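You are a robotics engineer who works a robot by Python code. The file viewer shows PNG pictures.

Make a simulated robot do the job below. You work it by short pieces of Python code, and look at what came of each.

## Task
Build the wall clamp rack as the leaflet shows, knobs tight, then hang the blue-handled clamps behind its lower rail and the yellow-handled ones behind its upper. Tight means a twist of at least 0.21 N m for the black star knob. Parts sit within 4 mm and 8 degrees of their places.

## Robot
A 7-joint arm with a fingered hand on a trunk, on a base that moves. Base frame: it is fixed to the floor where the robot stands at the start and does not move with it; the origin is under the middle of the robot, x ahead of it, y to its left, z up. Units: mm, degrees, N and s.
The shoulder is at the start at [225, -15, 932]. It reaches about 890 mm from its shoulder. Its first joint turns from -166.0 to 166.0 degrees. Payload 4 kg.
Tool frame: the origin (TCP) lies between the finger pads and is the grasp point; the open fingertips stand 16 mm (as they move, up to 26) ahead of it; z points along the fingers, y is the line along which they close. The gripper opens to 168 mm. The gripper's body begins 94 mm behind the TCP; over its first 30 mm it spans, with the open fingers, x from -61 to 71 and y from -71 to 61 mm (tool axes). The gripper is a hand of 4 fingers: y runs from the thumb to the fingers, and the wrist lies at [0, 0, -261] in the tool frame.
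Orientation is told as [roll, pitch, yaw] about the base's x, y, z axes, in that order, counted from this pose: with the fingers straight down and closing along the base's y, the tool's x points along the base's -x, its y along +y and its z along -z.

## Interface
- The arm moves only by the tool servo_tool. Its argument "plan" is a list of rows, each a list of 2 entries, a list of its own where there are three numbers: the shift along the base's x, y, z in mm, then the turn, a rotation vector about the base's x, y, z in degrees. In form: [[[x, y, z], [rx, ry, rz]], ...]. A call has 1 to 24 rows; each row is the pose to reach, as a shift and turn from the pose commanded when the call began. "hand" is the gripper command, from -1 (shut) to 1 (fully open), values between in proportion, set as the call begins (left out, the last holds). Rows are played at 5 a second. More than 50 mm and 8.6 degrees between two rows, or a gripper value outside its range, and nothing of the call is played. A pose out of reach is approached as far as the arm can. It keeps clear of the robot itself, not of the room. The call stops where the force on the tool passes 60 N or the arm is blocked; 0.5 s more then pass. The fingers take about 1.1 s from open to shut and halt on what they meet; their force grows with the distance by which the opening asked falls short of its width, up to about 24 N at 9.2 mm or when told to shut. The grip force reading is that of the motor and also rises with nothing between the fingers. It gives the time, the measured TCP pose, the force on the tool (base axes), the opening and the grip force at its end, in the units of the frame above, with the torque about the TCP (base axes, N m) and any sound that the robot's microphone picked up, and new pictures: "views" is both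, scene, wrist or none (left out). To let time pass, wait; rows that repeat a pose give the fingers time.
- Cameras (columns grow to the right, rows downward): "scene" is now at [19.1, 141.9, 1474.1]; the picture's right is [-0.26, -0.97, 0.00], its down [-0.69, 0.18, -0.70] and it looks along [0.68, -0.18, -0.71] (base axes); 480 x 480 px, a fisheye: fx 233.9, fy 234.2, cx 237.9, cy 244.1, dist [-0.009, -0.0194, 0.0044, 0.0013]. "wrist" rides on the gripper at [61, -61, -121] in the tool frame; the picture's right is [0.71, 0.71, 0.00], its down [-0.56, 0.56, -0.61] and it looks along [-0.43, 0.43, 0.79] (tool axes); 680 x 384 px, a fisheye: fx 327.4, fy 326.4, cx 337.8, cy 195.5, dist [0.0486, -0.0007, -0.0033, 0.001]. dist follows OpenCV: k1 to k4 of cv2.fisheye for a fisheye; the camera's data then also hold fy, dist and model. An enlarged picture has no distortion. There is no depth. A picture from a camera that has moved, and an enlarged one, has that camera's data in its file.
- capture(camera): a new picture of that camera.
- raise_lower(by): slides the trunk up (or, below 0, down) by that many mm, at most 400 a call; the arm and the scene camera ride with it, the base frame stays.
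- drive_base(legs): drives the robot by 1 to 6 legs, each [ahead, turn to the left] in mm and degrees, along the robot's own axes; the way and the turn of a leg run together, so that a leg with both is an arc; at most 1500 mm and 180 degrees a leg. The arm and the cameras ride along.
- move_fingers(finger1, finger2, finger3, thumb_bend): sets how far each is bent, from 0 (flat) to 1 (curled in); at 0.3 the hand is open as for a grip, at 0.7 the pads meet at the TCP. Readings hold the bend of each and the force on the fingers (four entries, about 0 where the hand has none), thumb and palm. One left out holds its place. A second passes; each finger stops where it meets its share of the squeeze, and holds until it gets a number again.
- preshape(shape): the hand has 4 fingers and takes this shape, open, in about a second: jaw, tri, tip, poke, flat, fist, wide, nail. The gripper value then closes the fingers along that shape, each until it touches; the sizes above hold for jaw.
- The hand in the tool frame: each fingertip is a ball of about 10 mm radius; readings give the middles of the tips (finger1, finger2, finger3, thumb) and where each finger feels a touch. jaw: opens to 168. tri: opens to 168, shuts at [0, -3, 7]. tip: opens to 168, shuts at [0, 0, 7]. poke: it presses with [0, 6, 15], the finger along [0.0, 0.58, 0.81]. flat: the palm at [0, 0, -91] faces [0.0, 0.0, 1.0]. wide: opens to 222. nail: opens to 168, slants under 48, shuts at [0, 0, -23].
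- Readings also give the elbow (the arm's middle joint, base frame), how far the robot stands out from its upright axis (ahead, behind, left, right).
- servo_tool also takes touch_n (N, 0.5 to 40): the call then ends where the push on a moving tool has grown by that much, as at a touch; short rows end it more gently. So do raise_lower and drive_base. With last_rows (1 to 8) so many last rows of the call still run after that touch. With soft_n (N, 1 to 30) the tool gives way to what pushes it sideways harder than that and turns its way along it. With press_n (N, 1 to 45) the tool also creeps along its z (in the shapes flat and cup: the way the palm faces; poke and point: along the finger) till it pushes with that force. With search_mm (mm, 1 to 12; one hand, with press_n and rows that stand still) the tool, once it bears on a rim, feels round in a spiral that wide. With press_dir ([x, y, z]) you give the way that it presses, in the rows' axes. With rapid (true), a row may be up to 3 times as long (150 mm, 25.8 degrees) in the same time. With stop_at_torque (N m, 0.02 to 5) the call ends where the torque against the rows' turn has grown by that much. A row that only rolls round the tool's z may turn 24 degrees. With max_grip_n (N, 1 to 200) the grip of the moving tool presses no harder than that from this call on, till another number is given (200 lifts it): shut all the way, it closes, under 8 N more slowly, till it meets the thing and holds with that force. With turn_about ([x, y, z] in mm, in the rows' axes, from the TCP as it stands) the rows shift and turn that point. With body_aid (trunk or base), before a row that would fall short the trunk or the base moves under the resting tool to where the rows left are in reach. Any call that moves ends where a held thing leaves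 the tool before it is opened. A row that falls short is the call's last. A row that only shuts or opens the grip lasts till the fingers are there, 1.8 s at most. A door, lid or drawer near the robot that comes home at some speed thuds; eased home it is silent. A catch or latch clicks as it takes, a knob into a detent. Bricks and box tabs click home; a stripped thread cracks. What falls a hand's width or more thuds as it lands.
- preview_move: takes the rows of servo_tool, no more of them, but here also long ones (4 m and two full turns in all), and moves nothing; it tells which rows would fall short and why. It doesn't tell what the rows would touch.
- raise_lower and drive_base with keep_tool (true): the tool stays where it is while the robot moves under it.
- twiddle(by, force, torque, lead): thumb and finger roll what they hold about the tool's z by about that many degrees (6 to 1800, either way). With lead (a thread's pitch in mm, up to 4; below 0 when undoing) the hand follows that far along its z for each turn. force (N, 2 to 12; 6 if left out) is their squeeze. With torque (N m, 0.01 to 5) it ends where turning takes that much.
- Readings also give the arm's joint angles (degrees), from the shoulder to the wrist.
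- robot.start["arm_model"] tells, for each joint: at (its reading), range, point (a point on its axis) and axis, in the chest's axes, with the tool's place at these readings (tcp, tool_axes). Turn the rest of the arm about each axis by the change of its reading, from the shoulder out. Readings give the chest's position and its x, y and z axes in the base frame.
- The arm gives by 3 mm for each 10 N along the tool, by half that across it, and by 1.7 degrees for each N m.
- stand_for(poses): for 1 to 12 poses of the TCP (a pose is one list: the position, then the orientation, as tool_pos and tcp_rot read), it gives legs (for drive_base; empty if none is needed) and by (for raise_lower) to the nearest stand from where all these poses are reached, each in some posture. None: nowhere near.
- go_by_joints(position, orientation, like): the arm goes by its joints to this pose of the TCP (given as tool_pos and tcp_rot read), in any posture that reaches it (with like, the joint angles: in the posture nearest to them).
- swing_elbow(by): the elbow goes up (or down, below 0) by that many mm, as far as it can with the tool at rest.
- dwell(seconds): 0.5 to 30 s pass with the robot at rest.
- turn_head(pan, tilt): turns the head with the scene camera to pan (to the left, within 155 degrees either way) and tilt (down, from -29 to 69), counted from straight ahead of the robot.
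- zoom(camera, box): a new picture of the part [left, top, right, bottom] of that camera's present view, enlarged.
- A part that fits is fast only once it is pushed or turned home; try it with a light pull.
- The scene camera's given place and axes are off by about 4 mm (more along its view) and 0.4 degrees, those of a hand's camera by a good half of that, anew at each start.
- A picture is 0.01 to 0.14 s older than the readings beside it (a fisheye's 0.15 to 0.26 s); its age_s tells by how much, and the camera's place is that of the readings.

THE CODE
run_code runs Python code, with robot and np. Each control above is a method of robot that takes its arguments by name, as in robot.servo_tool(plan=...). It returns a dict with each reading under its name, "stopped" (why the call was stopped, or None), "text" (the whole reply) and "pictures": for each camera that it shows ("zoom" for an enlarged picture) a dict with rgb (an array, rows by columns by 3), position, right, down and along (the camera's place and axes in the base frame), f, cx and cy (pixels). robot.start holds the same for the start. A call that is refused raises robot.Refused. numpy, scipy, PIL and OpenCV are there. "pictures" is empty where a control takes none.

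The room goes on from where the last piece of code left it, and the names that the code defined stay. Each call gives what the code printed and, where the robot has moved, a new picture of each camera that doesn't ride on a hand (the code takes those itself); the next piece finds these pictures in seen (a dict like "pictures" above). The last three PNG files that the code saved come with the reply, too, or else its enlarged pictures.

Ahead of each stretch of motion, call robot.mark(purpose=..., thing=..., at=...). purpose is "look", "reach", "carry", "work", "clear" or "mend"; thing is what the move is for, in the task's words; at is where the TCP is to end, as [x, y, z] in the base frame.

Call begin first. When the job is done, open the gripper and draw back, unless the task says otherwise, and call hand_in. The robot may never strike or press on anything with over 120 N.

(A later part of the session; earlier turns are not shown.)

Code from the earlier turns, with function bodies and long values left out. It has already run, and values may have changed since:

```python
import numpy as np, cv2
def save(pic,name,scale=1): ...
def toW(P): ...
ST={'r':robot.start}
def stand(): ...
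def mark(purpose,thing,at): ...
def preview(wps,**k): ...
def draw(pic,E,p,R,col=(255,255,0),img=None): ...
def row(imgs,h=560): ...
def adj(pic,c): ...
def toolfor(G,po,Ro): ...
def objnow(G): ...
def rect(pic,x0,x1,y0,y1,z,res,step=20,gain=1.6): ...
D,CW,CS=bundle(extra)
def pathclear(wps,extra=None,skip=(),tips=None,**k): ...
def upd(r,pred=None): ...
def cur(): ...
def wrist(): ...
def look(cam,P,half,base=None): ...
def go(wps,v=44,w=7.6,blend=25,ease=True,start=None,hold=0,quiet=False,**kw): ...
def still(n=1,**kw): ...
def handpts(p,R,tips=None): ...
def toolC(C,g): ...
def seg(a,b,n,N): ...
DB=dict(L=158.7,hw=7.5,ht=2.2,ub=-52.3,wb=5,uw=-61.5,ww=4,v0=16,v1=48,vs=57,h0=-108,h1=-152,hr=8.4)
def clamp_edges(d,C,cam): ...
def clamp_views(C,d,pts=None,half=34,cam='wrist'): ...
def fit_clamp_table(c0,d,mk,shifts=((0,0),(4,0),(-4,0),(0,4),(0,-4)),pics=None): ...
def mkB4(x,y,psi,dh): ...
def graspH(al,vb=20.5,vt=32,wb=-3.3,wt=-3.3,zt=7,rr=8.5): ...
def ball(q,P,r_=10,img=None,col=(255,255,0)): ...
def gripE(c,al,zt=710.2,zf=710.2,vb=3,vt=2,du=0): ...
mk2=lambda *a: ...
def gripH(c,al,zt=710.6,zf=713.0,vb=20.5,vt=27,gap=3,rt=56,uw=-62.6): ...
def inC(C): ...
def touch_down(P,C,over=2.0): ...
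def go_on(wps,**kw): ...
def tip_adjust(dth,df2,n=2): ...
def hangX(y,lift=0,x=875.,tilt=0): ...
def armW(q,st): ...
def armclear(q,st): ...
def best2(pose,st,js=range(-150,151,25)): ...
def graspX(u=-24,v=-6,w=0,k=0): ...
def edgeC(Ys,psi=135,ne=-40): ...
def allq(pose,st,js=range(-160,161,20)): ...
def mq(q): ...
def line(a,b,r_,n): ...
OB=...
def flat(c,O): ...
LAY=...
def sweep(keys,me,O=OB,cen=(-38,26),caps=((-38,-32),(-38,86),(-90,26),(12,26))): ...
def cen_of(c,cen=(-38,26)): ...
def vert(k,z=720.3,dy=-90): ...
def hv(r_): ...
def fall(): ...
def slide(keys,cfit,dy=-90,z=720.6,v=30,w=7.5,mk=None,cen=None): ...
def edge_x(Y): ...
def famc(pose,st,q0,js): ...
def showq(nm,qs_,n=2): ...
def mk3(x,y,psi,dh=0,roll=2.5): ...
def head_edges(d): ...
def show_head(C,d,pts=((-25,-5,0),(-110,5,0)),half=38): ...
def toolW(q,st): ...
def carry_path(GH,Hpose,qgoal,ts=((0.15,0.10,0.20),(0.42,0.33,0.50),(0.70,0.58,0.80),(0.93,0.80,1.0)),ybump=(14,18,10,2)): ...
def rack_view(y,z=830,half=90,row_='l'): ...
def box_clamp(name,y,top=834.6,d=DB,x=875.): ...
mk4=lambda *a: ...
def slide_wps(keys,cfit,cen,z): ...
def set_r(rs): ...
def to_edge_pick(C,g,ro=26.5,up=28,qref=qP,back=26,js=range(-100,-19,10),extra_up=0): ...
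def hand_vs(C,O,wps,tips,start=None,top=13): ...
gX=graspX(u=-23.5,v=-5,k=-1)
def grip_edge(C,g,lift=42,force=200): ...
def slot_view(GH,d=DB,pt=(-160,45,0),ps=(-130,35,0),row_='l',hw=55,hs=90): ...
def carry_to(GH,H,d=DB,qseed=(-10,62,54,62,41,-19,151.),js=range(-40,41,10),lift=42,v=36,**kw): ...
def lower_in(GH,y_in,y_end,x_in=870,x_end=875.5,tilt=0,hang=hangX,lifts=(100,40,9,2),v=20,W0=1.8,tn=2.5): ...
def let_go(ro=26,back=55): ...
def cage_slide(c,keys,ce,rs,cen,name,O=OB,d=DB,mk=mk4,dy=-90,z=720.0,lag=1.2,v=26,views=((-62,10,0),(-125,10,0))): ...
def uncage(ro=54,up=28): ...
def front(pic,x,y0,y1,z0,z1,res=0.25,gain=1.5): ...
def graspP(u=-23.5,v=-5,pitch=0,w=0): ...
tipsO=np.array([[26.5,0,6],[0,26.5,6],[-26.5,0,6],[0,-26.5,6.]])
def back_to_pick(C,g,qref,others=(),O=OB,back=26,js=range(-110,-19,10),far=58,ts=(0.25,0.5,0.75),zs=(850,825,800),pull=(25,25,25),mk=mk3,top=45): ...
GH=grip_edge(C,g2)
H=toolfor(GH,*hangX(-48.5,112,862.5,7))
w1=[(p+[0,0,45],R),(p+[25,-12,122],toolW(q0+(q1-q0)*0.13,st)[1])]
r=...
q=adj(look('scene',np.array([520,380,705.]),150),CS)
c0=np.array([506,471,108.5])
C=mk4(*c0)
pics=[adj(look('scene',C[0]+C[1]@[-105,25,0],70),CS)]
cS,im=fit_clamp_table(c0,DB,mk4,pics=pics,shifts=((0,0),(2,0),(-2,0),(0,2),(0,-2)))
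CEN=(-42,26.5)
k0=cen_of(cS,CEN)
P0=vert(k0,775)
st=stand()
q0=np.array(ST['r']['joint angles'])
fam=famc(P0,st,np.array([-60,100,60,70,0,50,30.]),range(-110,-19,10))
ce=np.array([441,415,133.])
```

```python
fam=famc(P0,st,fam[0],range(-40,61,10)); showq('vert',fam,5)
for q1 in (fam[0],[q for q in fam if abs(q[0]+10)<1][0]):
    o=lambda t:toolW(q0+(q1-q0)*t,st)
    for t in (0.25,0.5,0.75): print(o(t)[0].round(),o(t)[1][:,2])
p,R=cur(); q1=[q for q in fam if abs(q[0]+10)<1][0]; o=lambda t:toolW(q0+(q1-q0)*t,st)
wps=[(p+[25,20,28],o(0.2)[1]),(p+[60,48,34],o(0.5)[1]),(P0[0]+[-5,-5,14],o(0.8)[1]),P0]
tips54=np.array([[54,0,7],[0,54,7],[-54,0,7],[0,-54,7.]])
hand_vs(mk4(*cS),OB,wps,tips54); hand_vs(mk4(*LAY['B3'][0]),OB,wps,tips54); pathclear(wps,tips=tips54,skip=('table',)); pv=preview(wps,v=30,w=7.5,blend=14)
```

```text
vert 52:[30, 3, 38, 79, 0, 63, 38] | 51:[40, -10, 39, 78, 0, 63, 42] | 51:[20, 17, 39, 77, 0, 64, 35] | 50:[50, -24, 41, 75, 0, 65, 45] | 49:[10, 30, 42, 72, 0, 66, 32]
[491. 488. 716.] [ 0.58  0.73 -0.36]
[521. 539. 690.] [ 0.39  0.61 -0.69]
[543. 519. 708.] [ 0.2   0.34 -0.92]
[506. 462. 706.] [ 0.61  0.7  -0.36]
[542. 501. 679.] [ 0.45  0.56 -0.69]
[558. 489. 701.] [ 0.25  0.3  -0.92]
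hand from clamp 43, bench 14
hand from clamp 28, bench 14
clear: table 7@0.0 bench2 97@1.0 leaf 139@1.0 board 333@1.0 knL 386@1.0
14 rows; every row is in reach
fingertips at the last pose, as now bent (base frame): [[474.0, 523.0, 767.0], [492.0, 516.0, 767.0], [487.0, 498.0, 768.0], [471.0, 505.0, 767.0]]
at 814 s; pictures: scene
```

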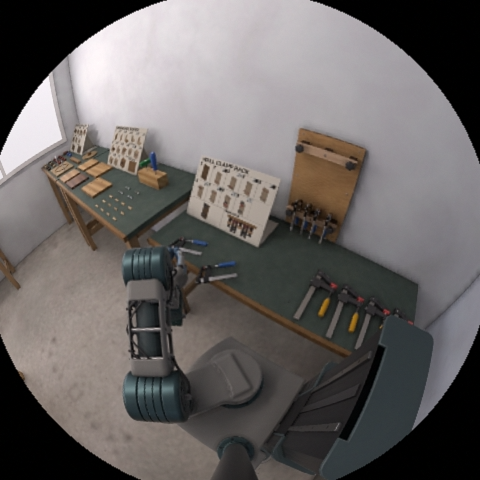

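```python
mark('mend','blue-handled clamp',vert(k0,720)[0]); r=go_on(wps,v=30,w=7.5,blend=14,hand=hv(57),hold=2,quiet=True); fall(); print(r['joint angles'],(cur()[0]-P0[0]).round(1))
C=mk4(*cS); cW,im=fit_clamp_table(cS,DB,mk4,shifts=((0,0),(2,2),(-2,-2)),pics=clamp_views(C,DB,pts=[(-62,10,0),(-130,20,0)],half=38)); save(im,'a.png'); save(wrist()['rgb'],'b.png')
```

```text
t 817.6 tips [[56.0, 0.0, 7.0], [0.0, 56.0, 7.0], [-56.0, -1.0, 7.0], [0.0, -56.0, 7.0]] ff [0.0, 0.0, 0.0, 0.1, 0.0, 0.0] F [-0.2  0.2  0.2] T [0.01, -0.01, -0.03] 
[-8.8, 53.4, 52.4, 53.8, -0.4, 74.0, 27.3] [ 0.8  0.1 -0.3]
clamp (array([507.96, 471.49, 108.17]), 0.530234528390386, 114)
at 818 s; pictures: scene, a.png, b.png
```

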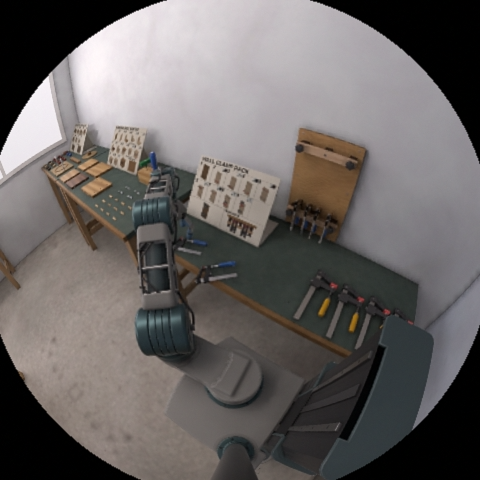

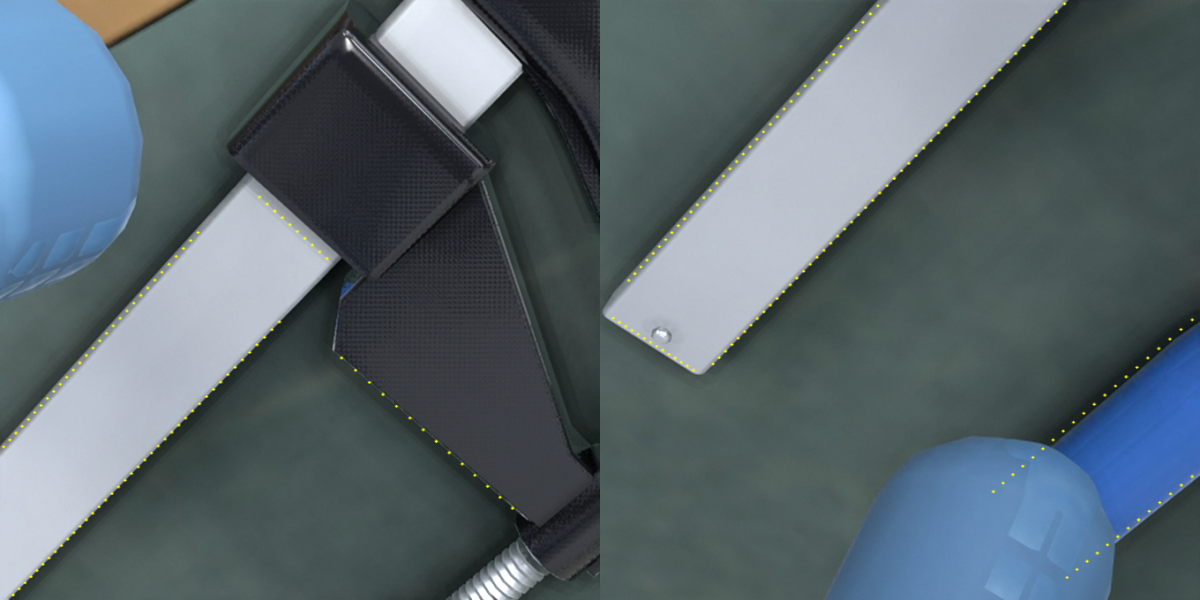

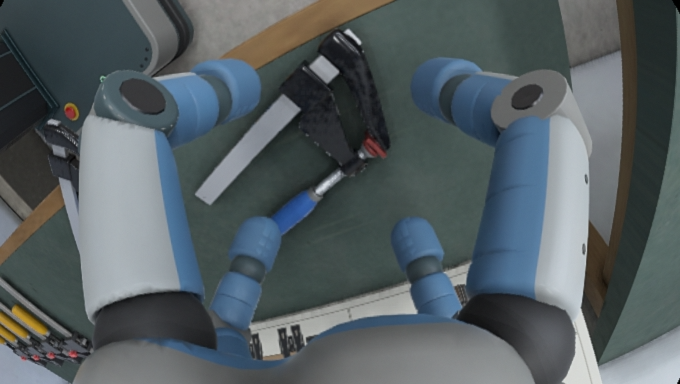

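```python
_mark=mark
def mark(purpose,thing,at): return _mark('mend' if MEND else purpose,thing,at)
MEND=True
ce=np.array([441,402,133.5]); k0=cen_of(cW,CEN); ke=cen_of(ce,CEN); sweep([k0,ke],'B2',cen=CEN)
c=cage_slide(cW,[],ce,(40.5,47.5,28.5,46.5),CEN,'blue-handled clamp',lag=0); print(c)
```

```text
sweep: B3 31 leaf 112 Y1 410
err [ 0.1 -0.2  0.5] [0.1, 0.1, 0.0, 0.1, 0.1, 0.0]
t 820.7 tips [[41.0, -1.0, 6.0], [0.0, 46.0, 6.0], [-29.0, -1.0, 7.0], [0.0, -47.0, 6.0]] ff [1.5, 0.8, 1.0, 0.0, 1.3, 0.0] F [0.3 0.2 0.3] T [0.01, 0.03, -0.02] 
   touch-middle [[-8.3, -4.0, 1.9], [3.3, -6.1, 2.1], [9.0, 1.3, 1.4], [-0.4, 8.0, 0.2]]
clear: table 2@0.9 bench2 100@0.0 leaf 122@0.0 board 340@0.0 knL 400@0.2
5 rows; every row is in reach
fingertips at the last pose, as now bent (base frame): [[398.0, 479.0, 713.0], [460.0, 490.0, 713.0], [453.0, 435.0, 712.0], [401.0, 416.0, 712.0]]
t 822.5 tips [[41.0, 0.0, 7.0], [-0.0, 48.0, 6.0], [-28.0, -0.0, 9.0], [0.0, -47.0, 6.0]] ff [1.6, 0.0, 1.4, 0.0, 0.0, 0.1] F [0.  0.4 0.5] T [-0.02, 0.01, 0.01] 
   touch-middle [[-7.9, -3.2, -1.2], None, [6.0, -0.7, 1.2], None]
[-25.1, 71.3, 47.4, 74.6, 0.5, 58.0, -0.1]
clamp (array([439.68, 399.35, 138.07]), 0.497988167037006, 108)
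[439.68 399.35 138.07]
at 823 s; pictures: scene, a.png, b.png
```

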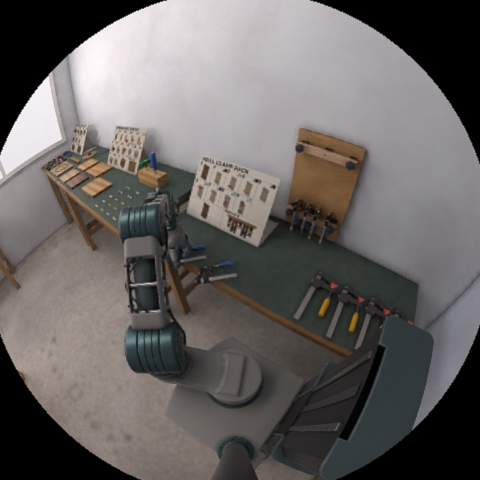

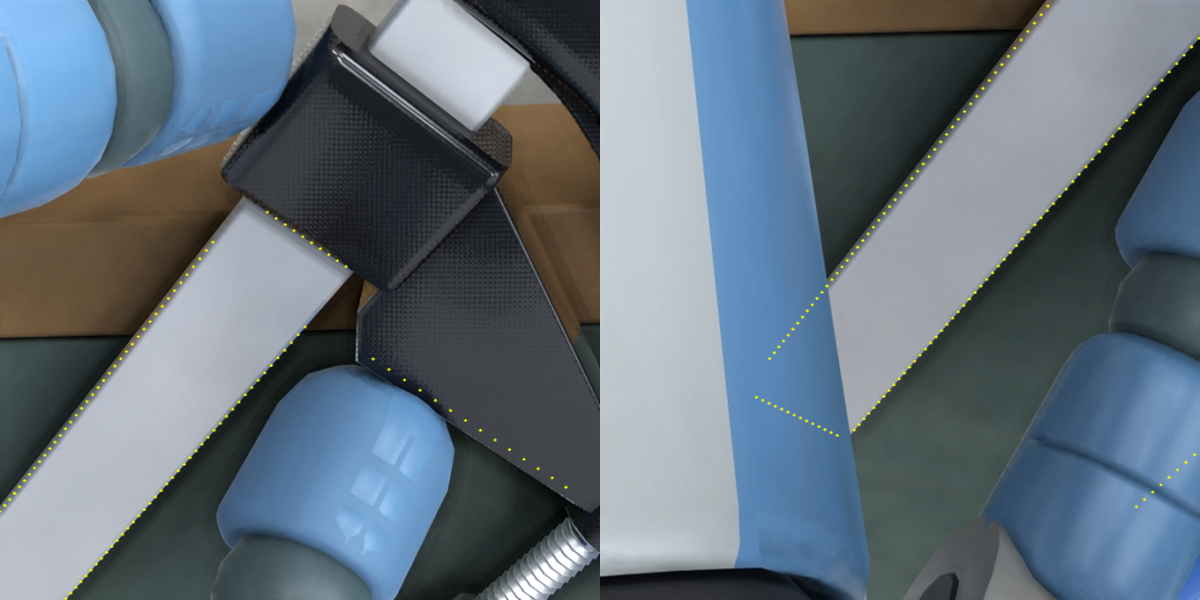

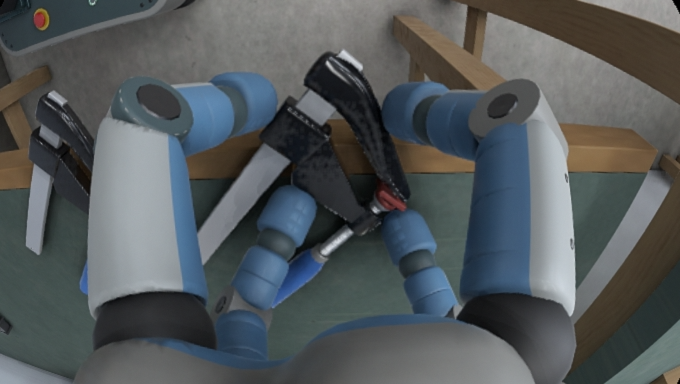

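```python
c=np.array([440.5,398.6,138.1]); LAY['B2']=(tuple(c),OB); C=mk3(*c,dh=-0.5,roll=1.5); Pk=toolC(C,gX)
P_,rad=handpts(*Pk,tipsO); k=P_[:,2]-rad<700; i=np.argmax(np.where(k,P_[:,0]+rad,0)); print('max X of the low fingers',P_[i],rad[i])
p,R=cur(); S0=(p+[0,0,28],R)
wps,q1=to_edge_pick(C,gX,qref=np.array([-66,112,75,111,-7,-98,37.])); print(q1.round(),mq(q1))
hand_vs(C,OB,wps,tipsO,start=S0); hand_vs(mk3(*LAY['B3'][0]),OB,wps,tipsO,start=S0); pv=preview([S0]+wps,v=30,blend=15)
for w in wps: print(w[0],w[1][:,2])
```

```text
max X of the low fingers [467.75 365.41 686.87] 10.5
[-70. 113.  75. 109.  13. -95.  57.] 19.75442520663428
hand from clamp 14, bench 20
hand from clamp 17, bench 20
17 rows; every row is in reach
fingertips at the last pose, as now bent (base frame): [[357.0, 431.0, 733.0], [410.0, 396.0, 738.0], [400.0, 406.0, 685.0], [356.0, 435.0, 670.0]]
[435.97 358.35 766.7 ] [ 0.44  0.31 -0.84]
[410.61 330.06 745.71] [ 0.71  0.59 -0.4 ]
[410.61 330.06 711.71] [0.67 0.74 0.03]
[431.96 353.88 704.55] [0.67 0.74 0.03]
at 823 s; pictures: scene
```

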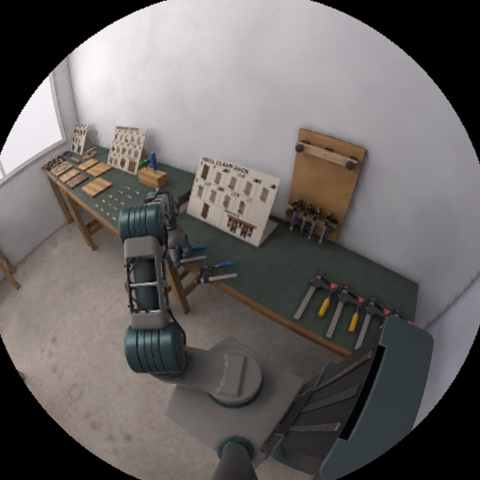

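```python
r=uncage(); fall()
mark('reach','blue-handled clamp',Pk[0]); r=go_on(wps,v=30,blend=15,hand=hv(26.5),hold=2,quiet=True); fall(); print(r['joint angles'],(cur()[0]-wps[-1][0]).round(1))
save(show_head(C,DB),'a.png')
q=adj(look('scene',C[0]+C[1]@[-75,25,0],95),CS); save(cv2.resize(draw(q,clamp_edges(DB,C,toW(q['position']))+head_edges(DB),*C),None,fx=1.6,fy=1.6),'b.png')
```

```text
t 823.8 tips [[53.0, -0.0, 7.0], [-0.0, 54.0, 6.0], [-54.0, -0.0, 7.0], [-0.0, -54.0, 8.0]] ff [0.0, 0.1, 0.0, 0.0, 0.1, 0.0] F [ 0.3 -0.   0.3] T [0.0, 0.03, -0.01] 
t 827.6 tips [[26.0, 0.0, 7.0], [-0.0, 26.0, 7.0], [-26.0, -0.0, 7.0], [1.0, -26.0, 6.0]] ff [0.1, 0.0, 0.0, 0.1, 0.0, 0.0] F [-0.2  0.4 -0.4] T [0.02, -0.01, 0.01] 
[-98.3, 124.9, 86.9, 83.6, 62.8, -73.2, 105.3] [ 0.1  0.9 -0.2]
at 828 s; pictures: scene, a.png, b.png
```

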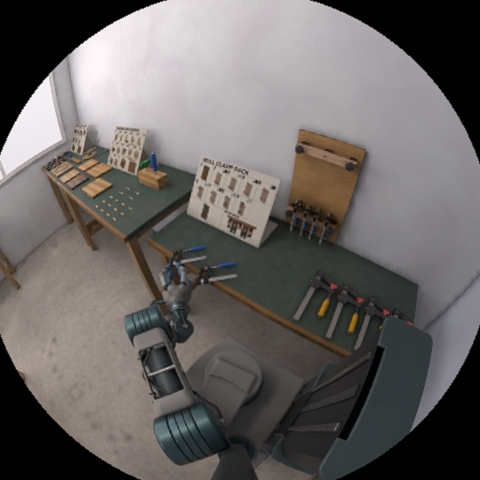

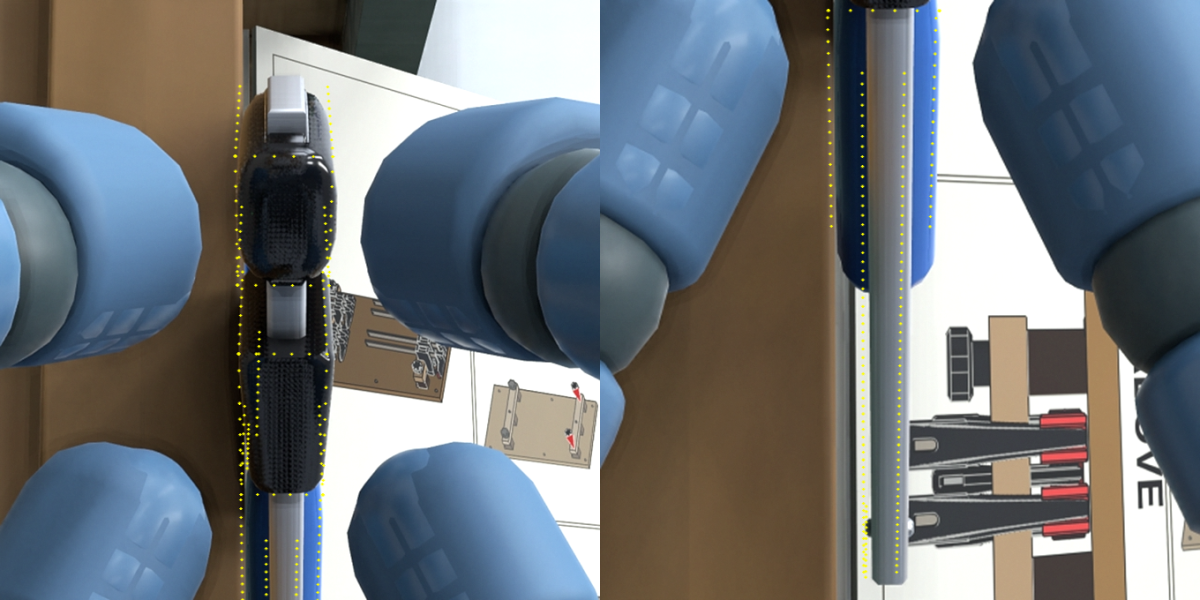

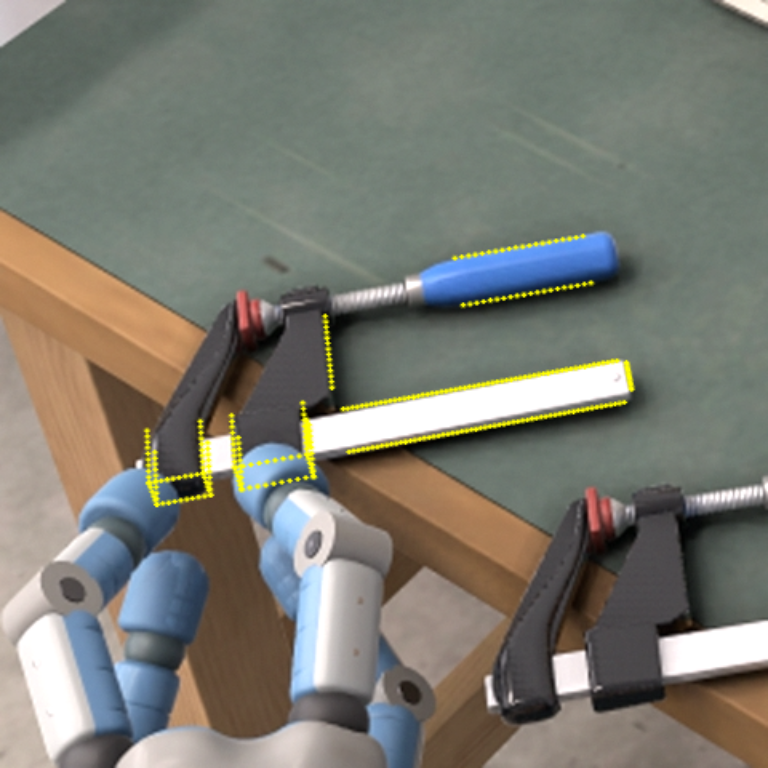

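```python
gD=graspX(u=-23.5,v=-4.5,k=-1); GH=grip_edge(C,gD); print(GH is not None, ST['r']['joint angles'], stand())
save(show_head(objnow(GH) if GH is not None else C,DB),'a.png')
```

```text
err [-0.6 -0.7 -0.3] 
t 831.0 tips [[16.0, -0.0, 4.0], [1.0, 17.0, 6.0], [-16.0, 0.0, 6.0], [-0.0, -17.0, 5.0]] ff [22.4, 22.2, 22.9, 0.0, 21.5, 0.0] F [ 0.3 -0.   0.3] T [0.02, 0.01, -0.03] 
   touch-middle [[-4.2, -4.0, 1.1], [-4.5, -4.1, -0.1], [4.1, 2.8, -0.3], [3.3, 4.5, 0.4]]
True [-85.7, 117.5, 84.6, 86.5, 54.6, -77.9, 98.2] (np.float64(209.15845465583288), np.float64(-150.07195222953524), 89.89999999999999, np.float64(955.1))
at 831 s; pictures: scene, a.png
```

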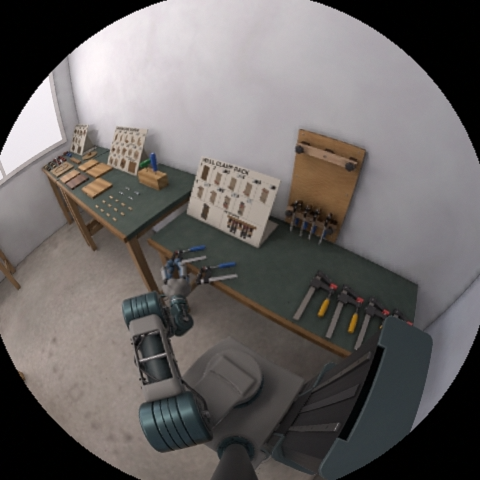

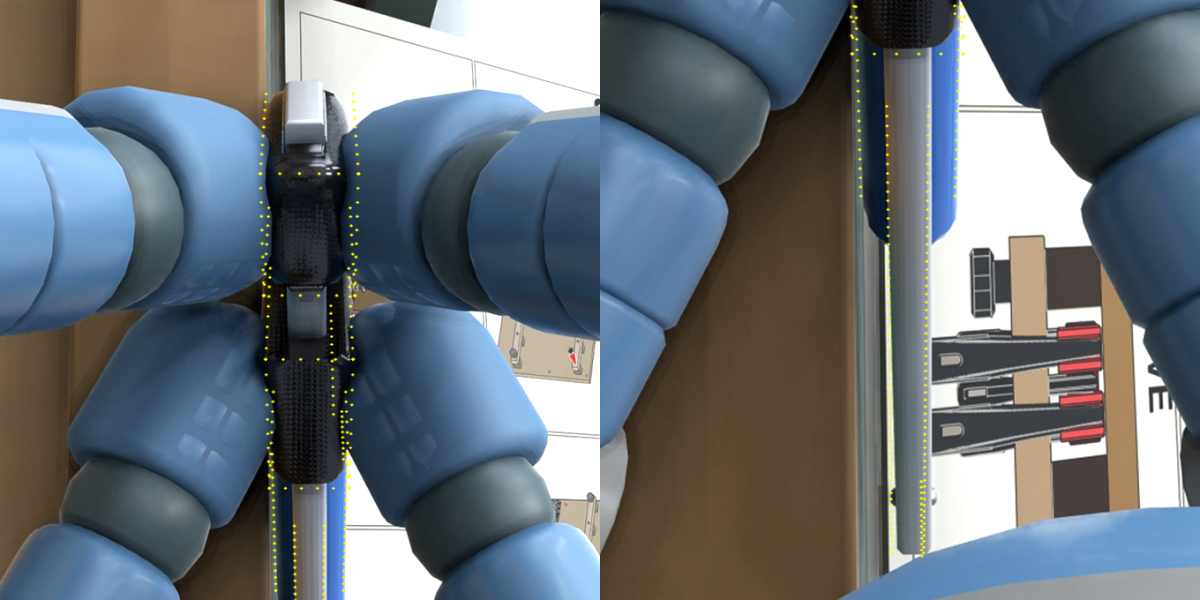

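```python
MEND=False
H=toolfor(GH,*hangX(-48.5,112,862,8)); st=stand()
p,R=cur(); q0=np.array(ST['r']['joint angles']); q1=np.array([-10,97,40,101,4,-55,138.])
w1=[(p+[0,0,45],R),(p+[22,-12,120],toolW(q0+(q1-q0)*0.13,st)[1])]
pv=preview(w1,v=20,blend=14)
mark('carry','blue-handled clamp',H[0]); r=go(w1,v=20,blend=14,quiet=True); fall()
if not r['stopped'] and min(r['finger forces'][i] for i in (0,1,2,4))>15:
    r=upd(robot.drive_base(legs=[[-140,0]])); fall(); print(stand(),cur()[0].round(1))
    save(show_head(objnow(GH),DB),'a.png')
    wps,ok=carry_to(GH,H,qseed=(-10,97,40,101,4,-55,138.),lift=0.5,ts=((0.15,0.12,0.28),(0.42,0.35,0.62),(0.70,0.58,0.92),(0.93,0.78,1.04)),ybump=(10,10,0,-4)); print(ok)
```

```text
8 rows; every row is in reach
fingertips at the last pose, as now bent (base frame): [[414.0, 431.0, 839.0], [432.0, 417.0, 835.0], [429.0, 421.0, 811.0], [410.0, 436.0, 816.0]]
t 833.0 tips [[16.0, -0.0, 4.0], [1.0, 17.0, 6.0], [-16.0, 0.0, 6.0], [-0.0, -17.0, 5.0]] ff [23.8, 21.9, 25.3, 0.1, 22.1, 0.1] F [ 0.7 -0.1 -1.3] T [0.03, 0.12, 0.0] 
   touch-middle [[-3.9, -3.9, 0.1], [-4.6, -4.2, 0.2], [3.8, 3.1, 0.1], [4.4, 4.9, 0.4]]
t 835.0 tips [[16.0, -0.0, 4.0], [1.0, 17.0, 6.0], [-16.0, 0.0, 6.0], [-0.0, -17.0, 5.0]] ff [23.5, 22.9, 26.3, 0.1, 22.0, 0.0] F [ 0.1  1.2 -1.8] T [0.01, 0.1, -0.01] 
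   touch-middle [[-3.9, -3.6, 0.0], [-4.3, -3.5, 0.5], [3.4, 3.2, 0.7], [3.8, 3.6, 0.4]]
(np.float64(209.97948718646106), np.float64(-291.12345312755355), 89.8, np.float64(951.9)) [471.  218.8 824.3]
goal 36 [-10.  95.  32. 111.   9. -61. 142.]
clear: c4 -2@0.8 board 5@1.0 c3 12@1.0 railL 16@0.9 knR 28@1.0
16 rows; every row is in reach
fingertips at the last pose, as now bent (base frame): [[847.0, 58.0, 992.0], [852.0, 58.0, 969.0], [848.0, 82.0, 969.0], [844.0, 81.0, 992.0]]
False
at 835 s; pictures: scene, a.png
```

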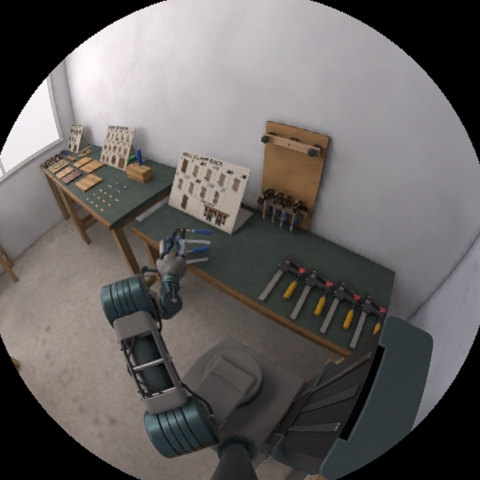

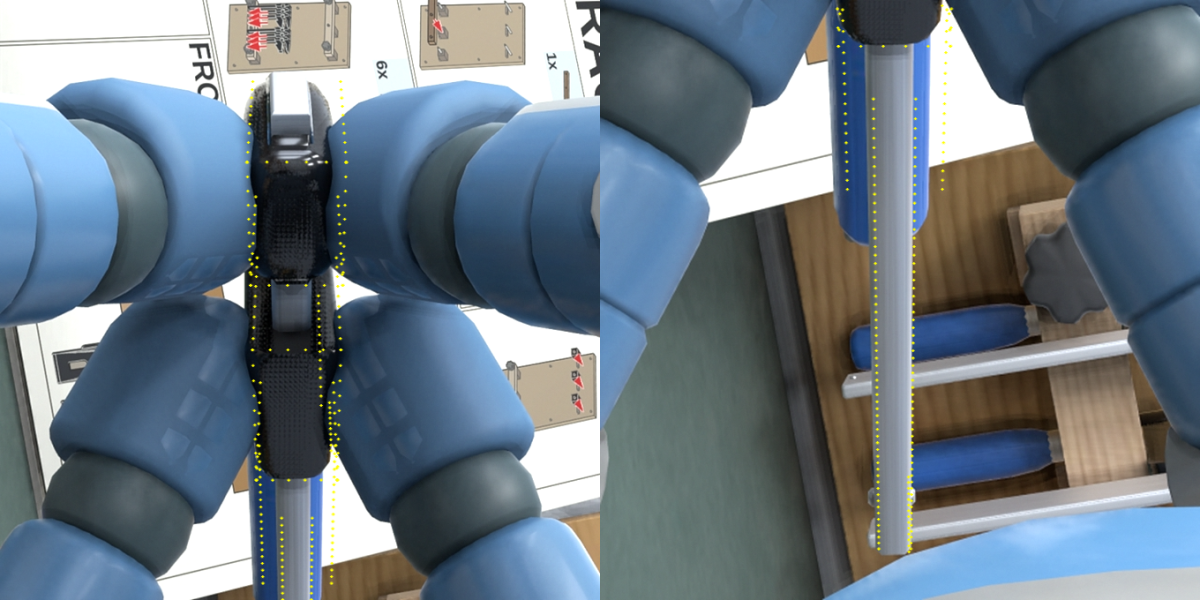

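```python
H=toolfor(GH,*hangX(-48.5,170,859,8))
wps,ok=carry_to(GH,H,qseed=(-10,97,30,101,4,-55,138.),lift=0.5,ts=((0.15,0.12,0.25),(0.42,0.35,0.58),(0.70,0.58,0.88),(0.93,0.78,1.02)),ybump=(10,10,0,-4)); print(ok)
if ok:
    r=go(wps[1:],v=36,w=7.5,blend=14,hold=2,quiet=True); fall(); print(r['joint angles'],(cur()[0]-H[0]).round(1)); slot_view(GH,pt=(-165,40,0),hw=62)
```

```text
goal 36 [-10.  96.  23. 111.   6. -52. 139.]
clear: board 8@1.0 c4 14@0.9 c3 17@1.0 railU 43@1.0 c2 45@0.8
16 rows; every row is in reach
fingertips at the last pose, as now bent (base frame): [[844.0, 57.0, 1049.0], [849.0, 57.0, 1026.0], [845.0, 81.0, 1026.0], [841.0, 81.0, 1050.0]]
True
t 839.1 tips [[16.0, -0.0, 4.0], [1.0, 17.0, 6.0], [-16.0, 0.0, 6.0], [-0.0, -17.0, 5.0]] ff [24.2, 26.6, 27.7, 0.0, 23.2, 0.0] F [ 0.4 -0.2 -2.1] T [-0.01, 0.05, -0.02] 
   touch-middle [[-4.3, -3.4, 0.5], [-4.8, -3.3, -0.3], [3.5, 3.6, 0.8], [3.9, 4.4, 0.9]]
[-26.3, 111.0, 38.5, 86.0, 6.4, -42.4, 138.7] [-0.5  0.2 -0.3]
at 839 s; pictures: scene, a.png
```

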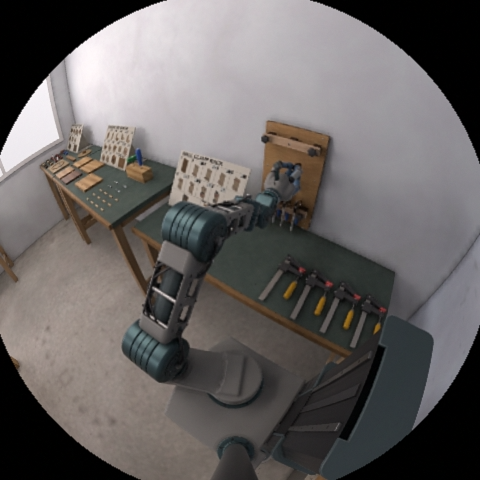

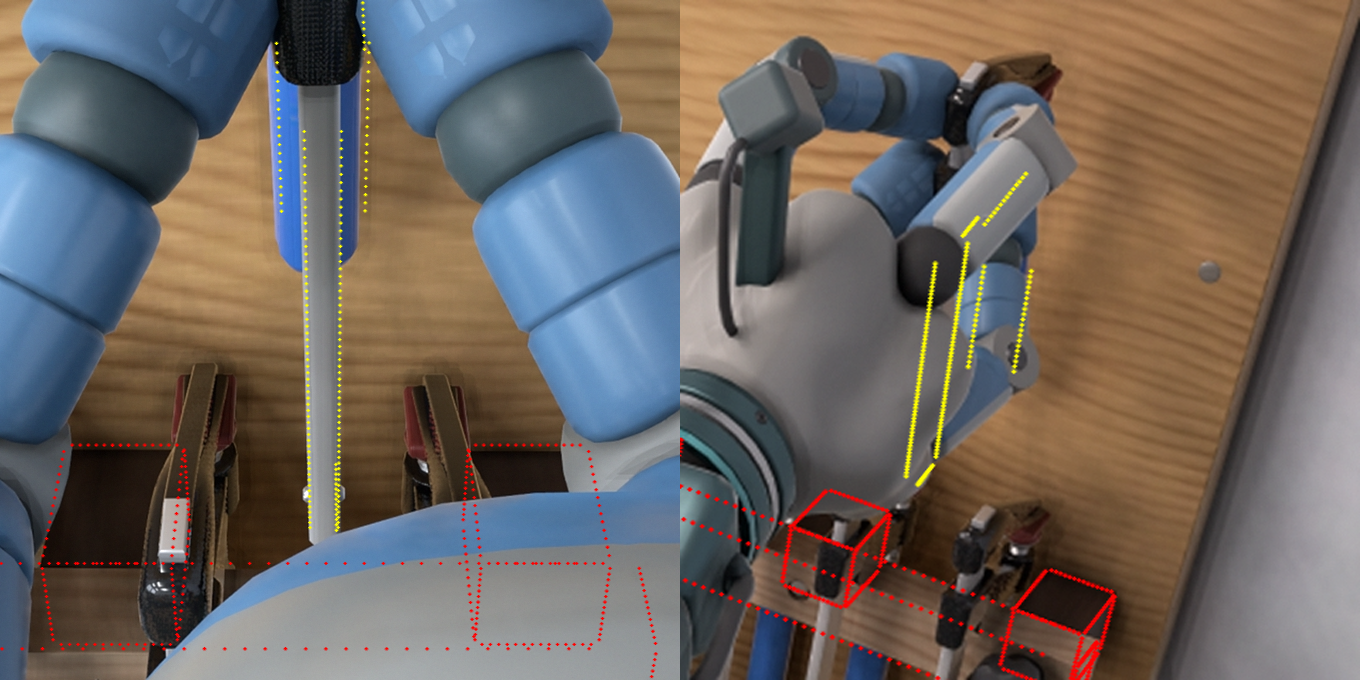

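```python
ok=lower_in(GH,-48.7,-48.7,x_in=861.5,x_end=861.5,tilt=8,lifts=(120,45,9,2)); fall(); print(ok, ST['r']['joint angles']); slot_view(GH,pt=(-45,10,0),ps=(-70,30,0))
```

```text
down [1.1 0.  1.8] [-0.2 -0.7 -1.5] 
stopped in row 9: the force on
seat [ 0.   1.  -4.8] [-0.5  0.1  1.4]
t 844.4 tips [[16.0, -0.0, 4.0], [1.0, 17.0, 6.0], [-16.0, 0.0, 6.0], [-0.0, -17.0, 5.0]] ff [25.4, 27.9, 28.8, 0.0, 24.6, 0.0] F [-0.5  0.1  1.4] T [0.01, -0.1, -0.04] stopped in row 9: the force on the tool changed by as much as was asked; the commanded pose now lies on the row's line, as far along as the tool got
   touch-middle [[-4.6, -3.6, 0.8], [-4.3, -4.0, 1.0], [2.3, 4.6, -0.1], [3.9, 4.4, -0.1]]
True [-24.2, 107.5, 64.1, 80.7, 14.1, -62.5, 146.6]
at 844 s; pictures: scene, a.png
```

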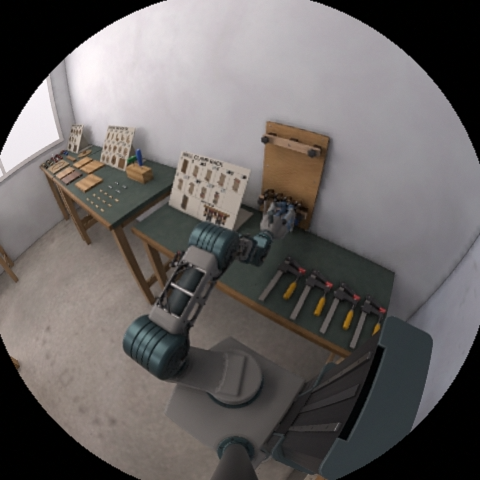

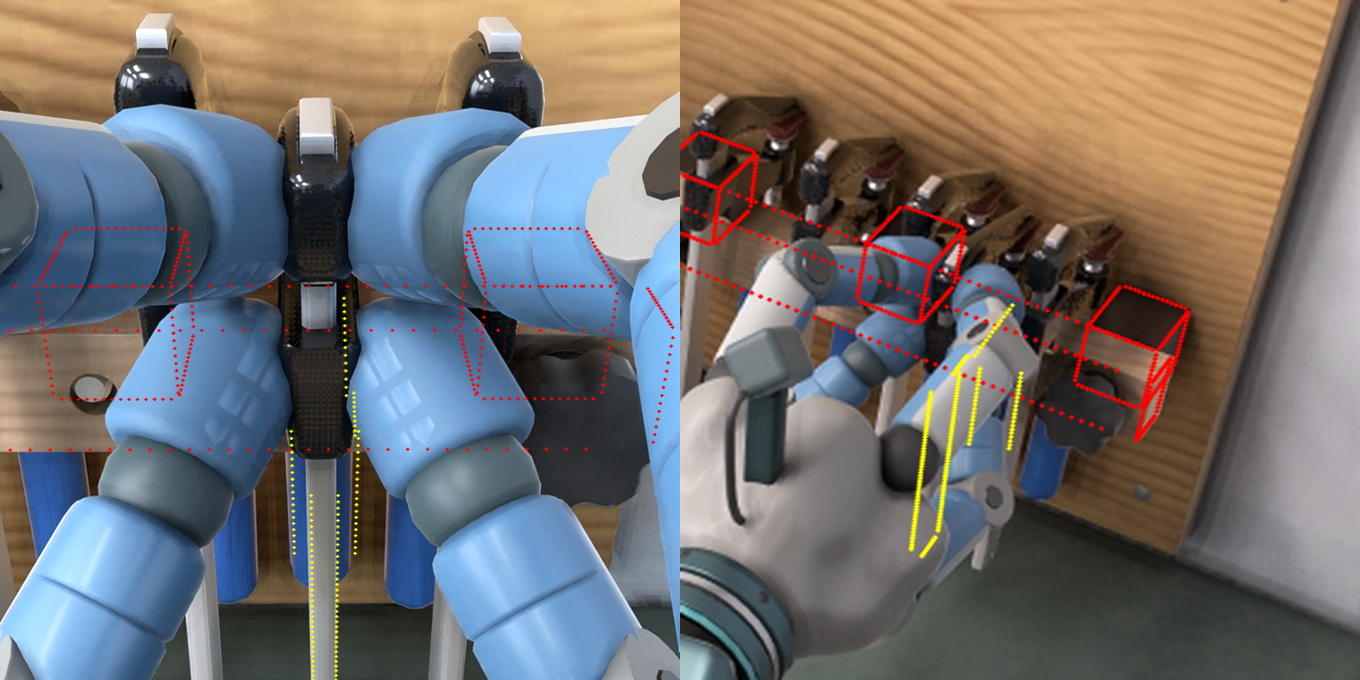

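```python
p,R=cur(); Pb=(p+[-24,0,0],R); mark('clear','blue-handled clamp',Pb[0])
r=still(1,hand=hv(21.5)); fall()
r=go_on([Pb],v=10,hold=1,quiet=True); fall(); rack_view(-48,z=840,half=75)
```

```text
t 845.0 tips [[18.0, -0.0, 6.0], [0.0, 19.0, 5.0], [-19.0, 0.0, 6.0], [0.0, -19.0, 5.0]] ff [3.5, 3.2, 3.4, 0.0, 3.4, 0.0] F [-0.7 -0.   0.8] T [0.01, -0.02, 0.01] 
   touch-middle [[-4.9, -5.1, 0.1], [-5.3, -4.7, 0.6], [5.7, 4.4, 0.1], [5.2, 5.2, 0.1]]
t 846.3 tips [[20.0, -0.0, 6.0], [-0.0, 20.0, 6.0], [-20.0, -0.0, 6.0], [-0.0, -19.0, 6.0]] ff [0.1, 0.0, 0.0, 0.1, 0.0, 0.0] F [-0.4 -0.1  0.5] T [0.01, 0.02, 0.03]
at 846 s; pictures: scene, a.png
```

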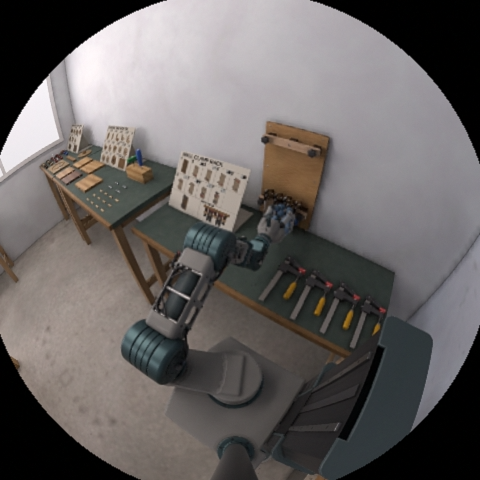

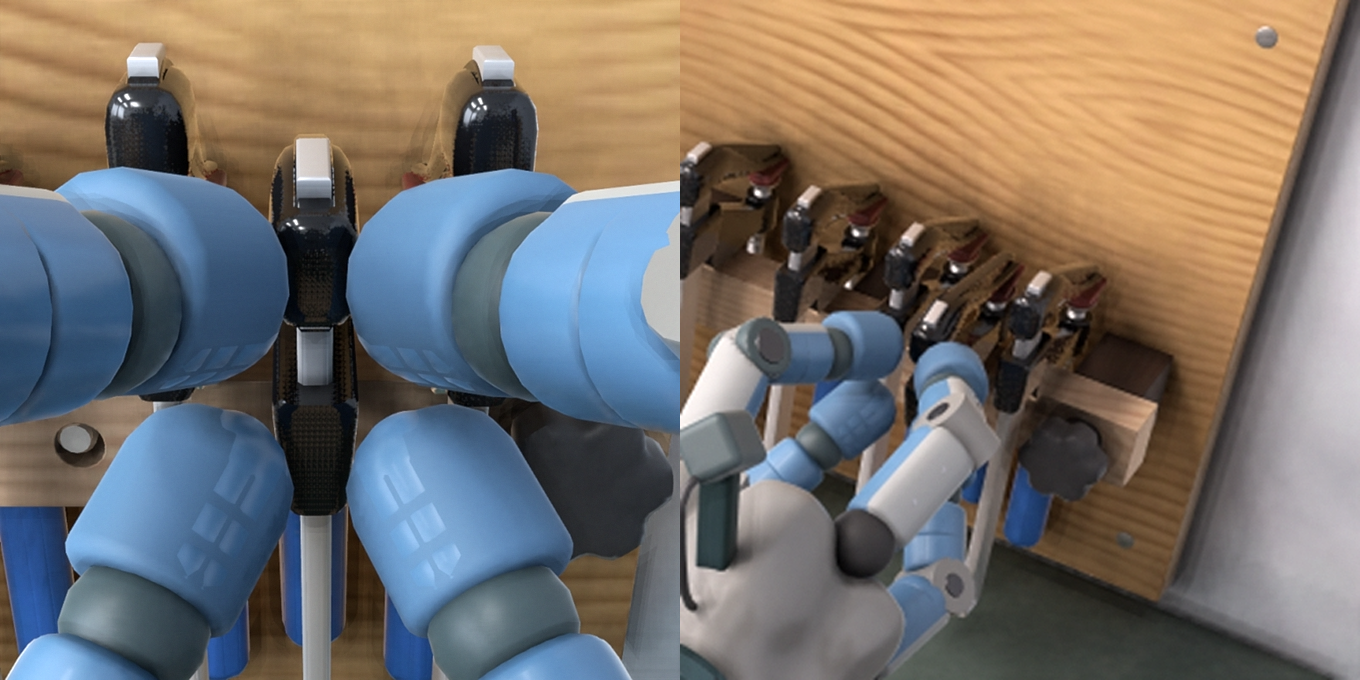

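```python
qw=adj(look('wrist',np.array([860,-48,850]),62),CW); qs=adj(look('scene',np.array([880,-48,850]),75),CS)
def hung(y,x,t,dz=0): 
    p_,R_=hangX(y,dz,x,t); return p_,R_
Cn=hung(-48.5,859,10,-2); Cn4=hung(-22.6,875.5,0,-1.5)
E=lambda C_,q:clamp_edges(DB,C_,toW(q['position']))+head_edges(DB)+[seg((0,-7.5,w_),(0,7.5,w_),10,[(0,0,1),(0,0,-1),(1,0,0)]) for w_ in(-2.5,2.5)]
ims=[]
for q in (qw,qs):
    im=np.clip(q['rgb']*1.5,0,255).astype('u1'); im=draw(q,E(Cn,q),*Cn,img=im); im=draw(q,E(Cn4,q),*Cn4,col=(255,0,0),img=im); ims.append(im)
save(row(ims,760),'a.png'); print(cur()[0])
```

```text
[820.   -47.99 862.34]
at 846 s; pictures: a.png
```

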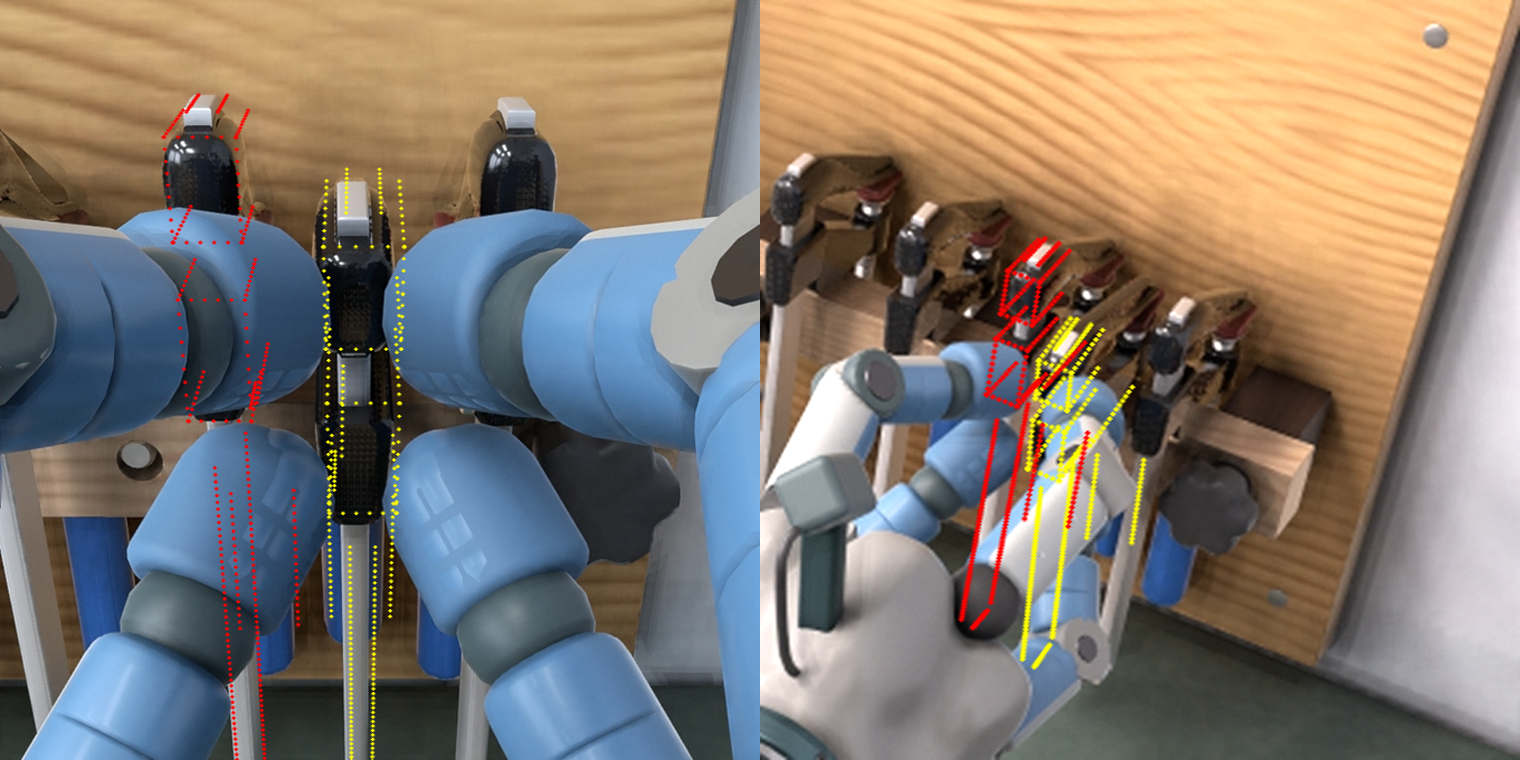

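```python
def push_home(y,xe=846.0,z0=855.5,z1=856.5,back=4):
    p,R=cur(); E_=np.array([xe,y,z1]); mark('work','clamp',E_)
    r=go_on([(np.array([p[0]-back,y,z0]),R)],v=4,hand=hv(11.5),hold=1,quiet=True); fall()
    r=go([(E_,R)],v=5,quiet=True,touch_n=3.5,hold=1); fall(); print(cur()[0]); return r
r=push_home(-47.8); rack_view(-48,z=840,half=75)
```

```text
t 847.8 tips [[12.0, -0.0, 9.0], [-0.0, 11.0, 9.0], [-12.0, 0.0, 9.0], [0.0, -11.0, 9.0]] ff [0.0, 0.1, 0.0, 0.0, 0.1, 0.1] F [-0.3 -0.1  0.3] T [-0.0, -0.01, -0.03] 
t 849.8 tips [[10.0, -0.0, 9.0], [-0.0, 8.0, 8.0], [-10.0, -0.0, 7.0], [-1.0, -8.0, 8.0]] ff [0.0, 0.0, 0.0, 0.1, 0.0, 0.0] F [0.4 0.  0.7] T [-0.0, -0.01, 0.02] 
[845.94 -48.48 856.77]
at 850 s; pictures: scene, a.png
```

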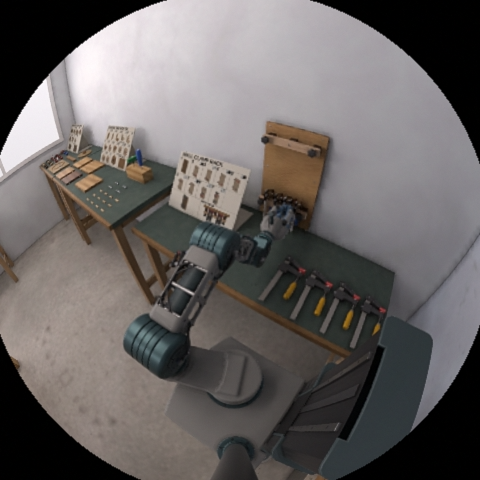

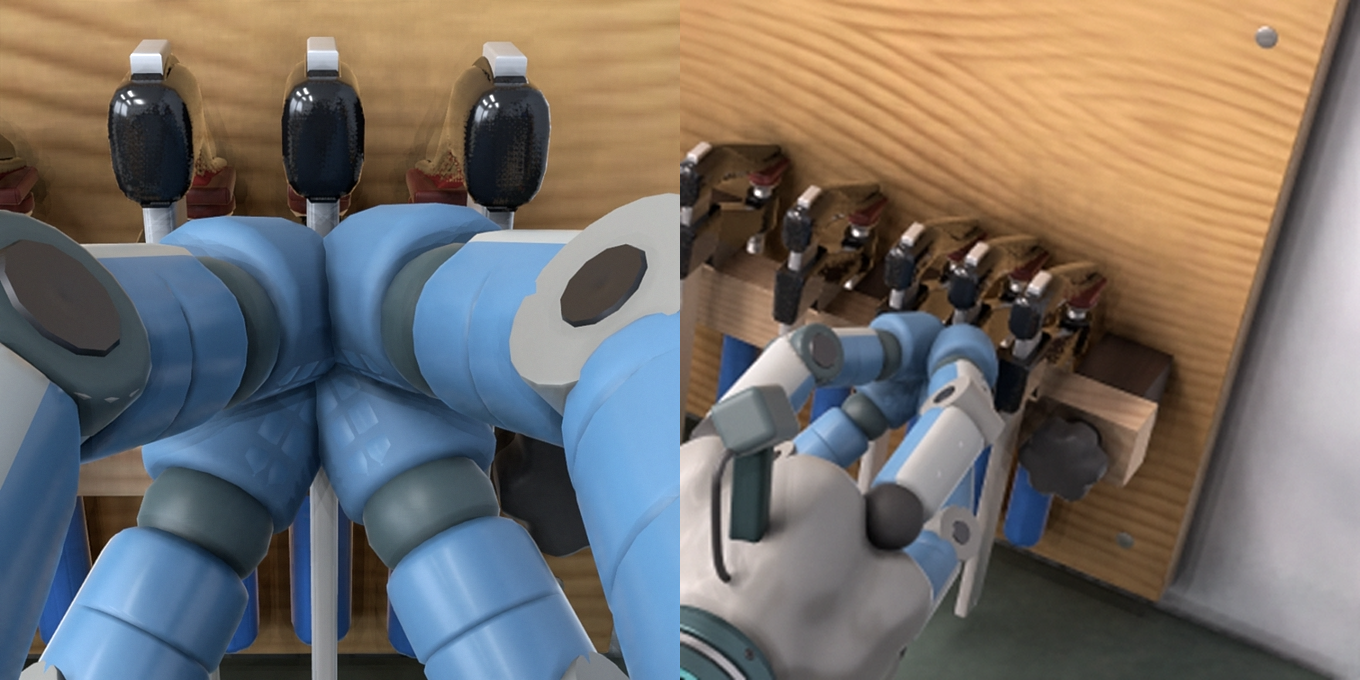

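```python
box_clamp('c5',-48.5); LAY.pop('B2')
c0=np.array(LAY['B3'][0]); C=mk3(*c0,dh=-0.5,roll=1.5); q=adj(look('scene',C[0]+C[1]@[-75,25,0],95),CS)
save(cv2.resize(draw(q,clamp_edges(DB,C,toW(q['position']))+head_edges(DB),*C),None,fx=1.6,fy=1.6),'a.png')
print(ST['r']['joint angles'])
_cur=cur; p,R=cur(); Pb=(p+[-45,0,2],R)
wps,Pk=back_to_pick(C,gD,[-64,110,77,107,-7,-94,38.],pull=(45,30,25))
wps=[Pb]+wps; pathclear(wps,skip=('table',),blend=15,tips=tipsO); pv=preview(wps,v=36,w=7.5,blend=15)
for w in wps: print(w[0],w[1][:,2])
```

```text
[-23.1, 106.7, 64.8, 80.6, 13.6, -62.8, 146.3]
   goal 18:[-70, 114, 75, 110, 0, -97, 44] | 12:[-60, 105, 75, 115, 4, -102, 49] | 10:[-80, 124, 76, 104, -10, -92, 35]
clear: table -51@1.0 c5 5@0.0 c4 8@0.0 c3 15@0.0 knR 33@0.0
hand from clamp 14, bench 21
clear: table -52@1.0 c4 8@0.0 c3 8@0.0 c5 12@0.0 knR 20@0.0
19 rows; every row is in reach
fingertips at the last pose, as now bent (base frame): [[396.0, 274.0, 711.0], [406.0, 266.0, 710.0], [407.0, 265.0, 697.0], [397.0, 273.0, 699.0]]
[800.94 -48.48 858.77] [ 0.99 -0.    0.14]
[720.65  51.86 850.  ] [0.97 0.22 0.11]
[632.85 130.08 825.  ] [0.91 0.41 0.08]
[524.46 175.89 800.  ] [0.81 0.58 0.05]
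[431.75 182.66 770.72] [0.73 0.69 0.04]
[406.75 182.66 736.72] [0.7  0.71 0.03]
[406.75 182.66 707.72] [0.7  0.71 0.03]
[429.24 205.41 704.56] [0.7  0.71 0.03]
at 850 s; pictures: scene, a.png
```

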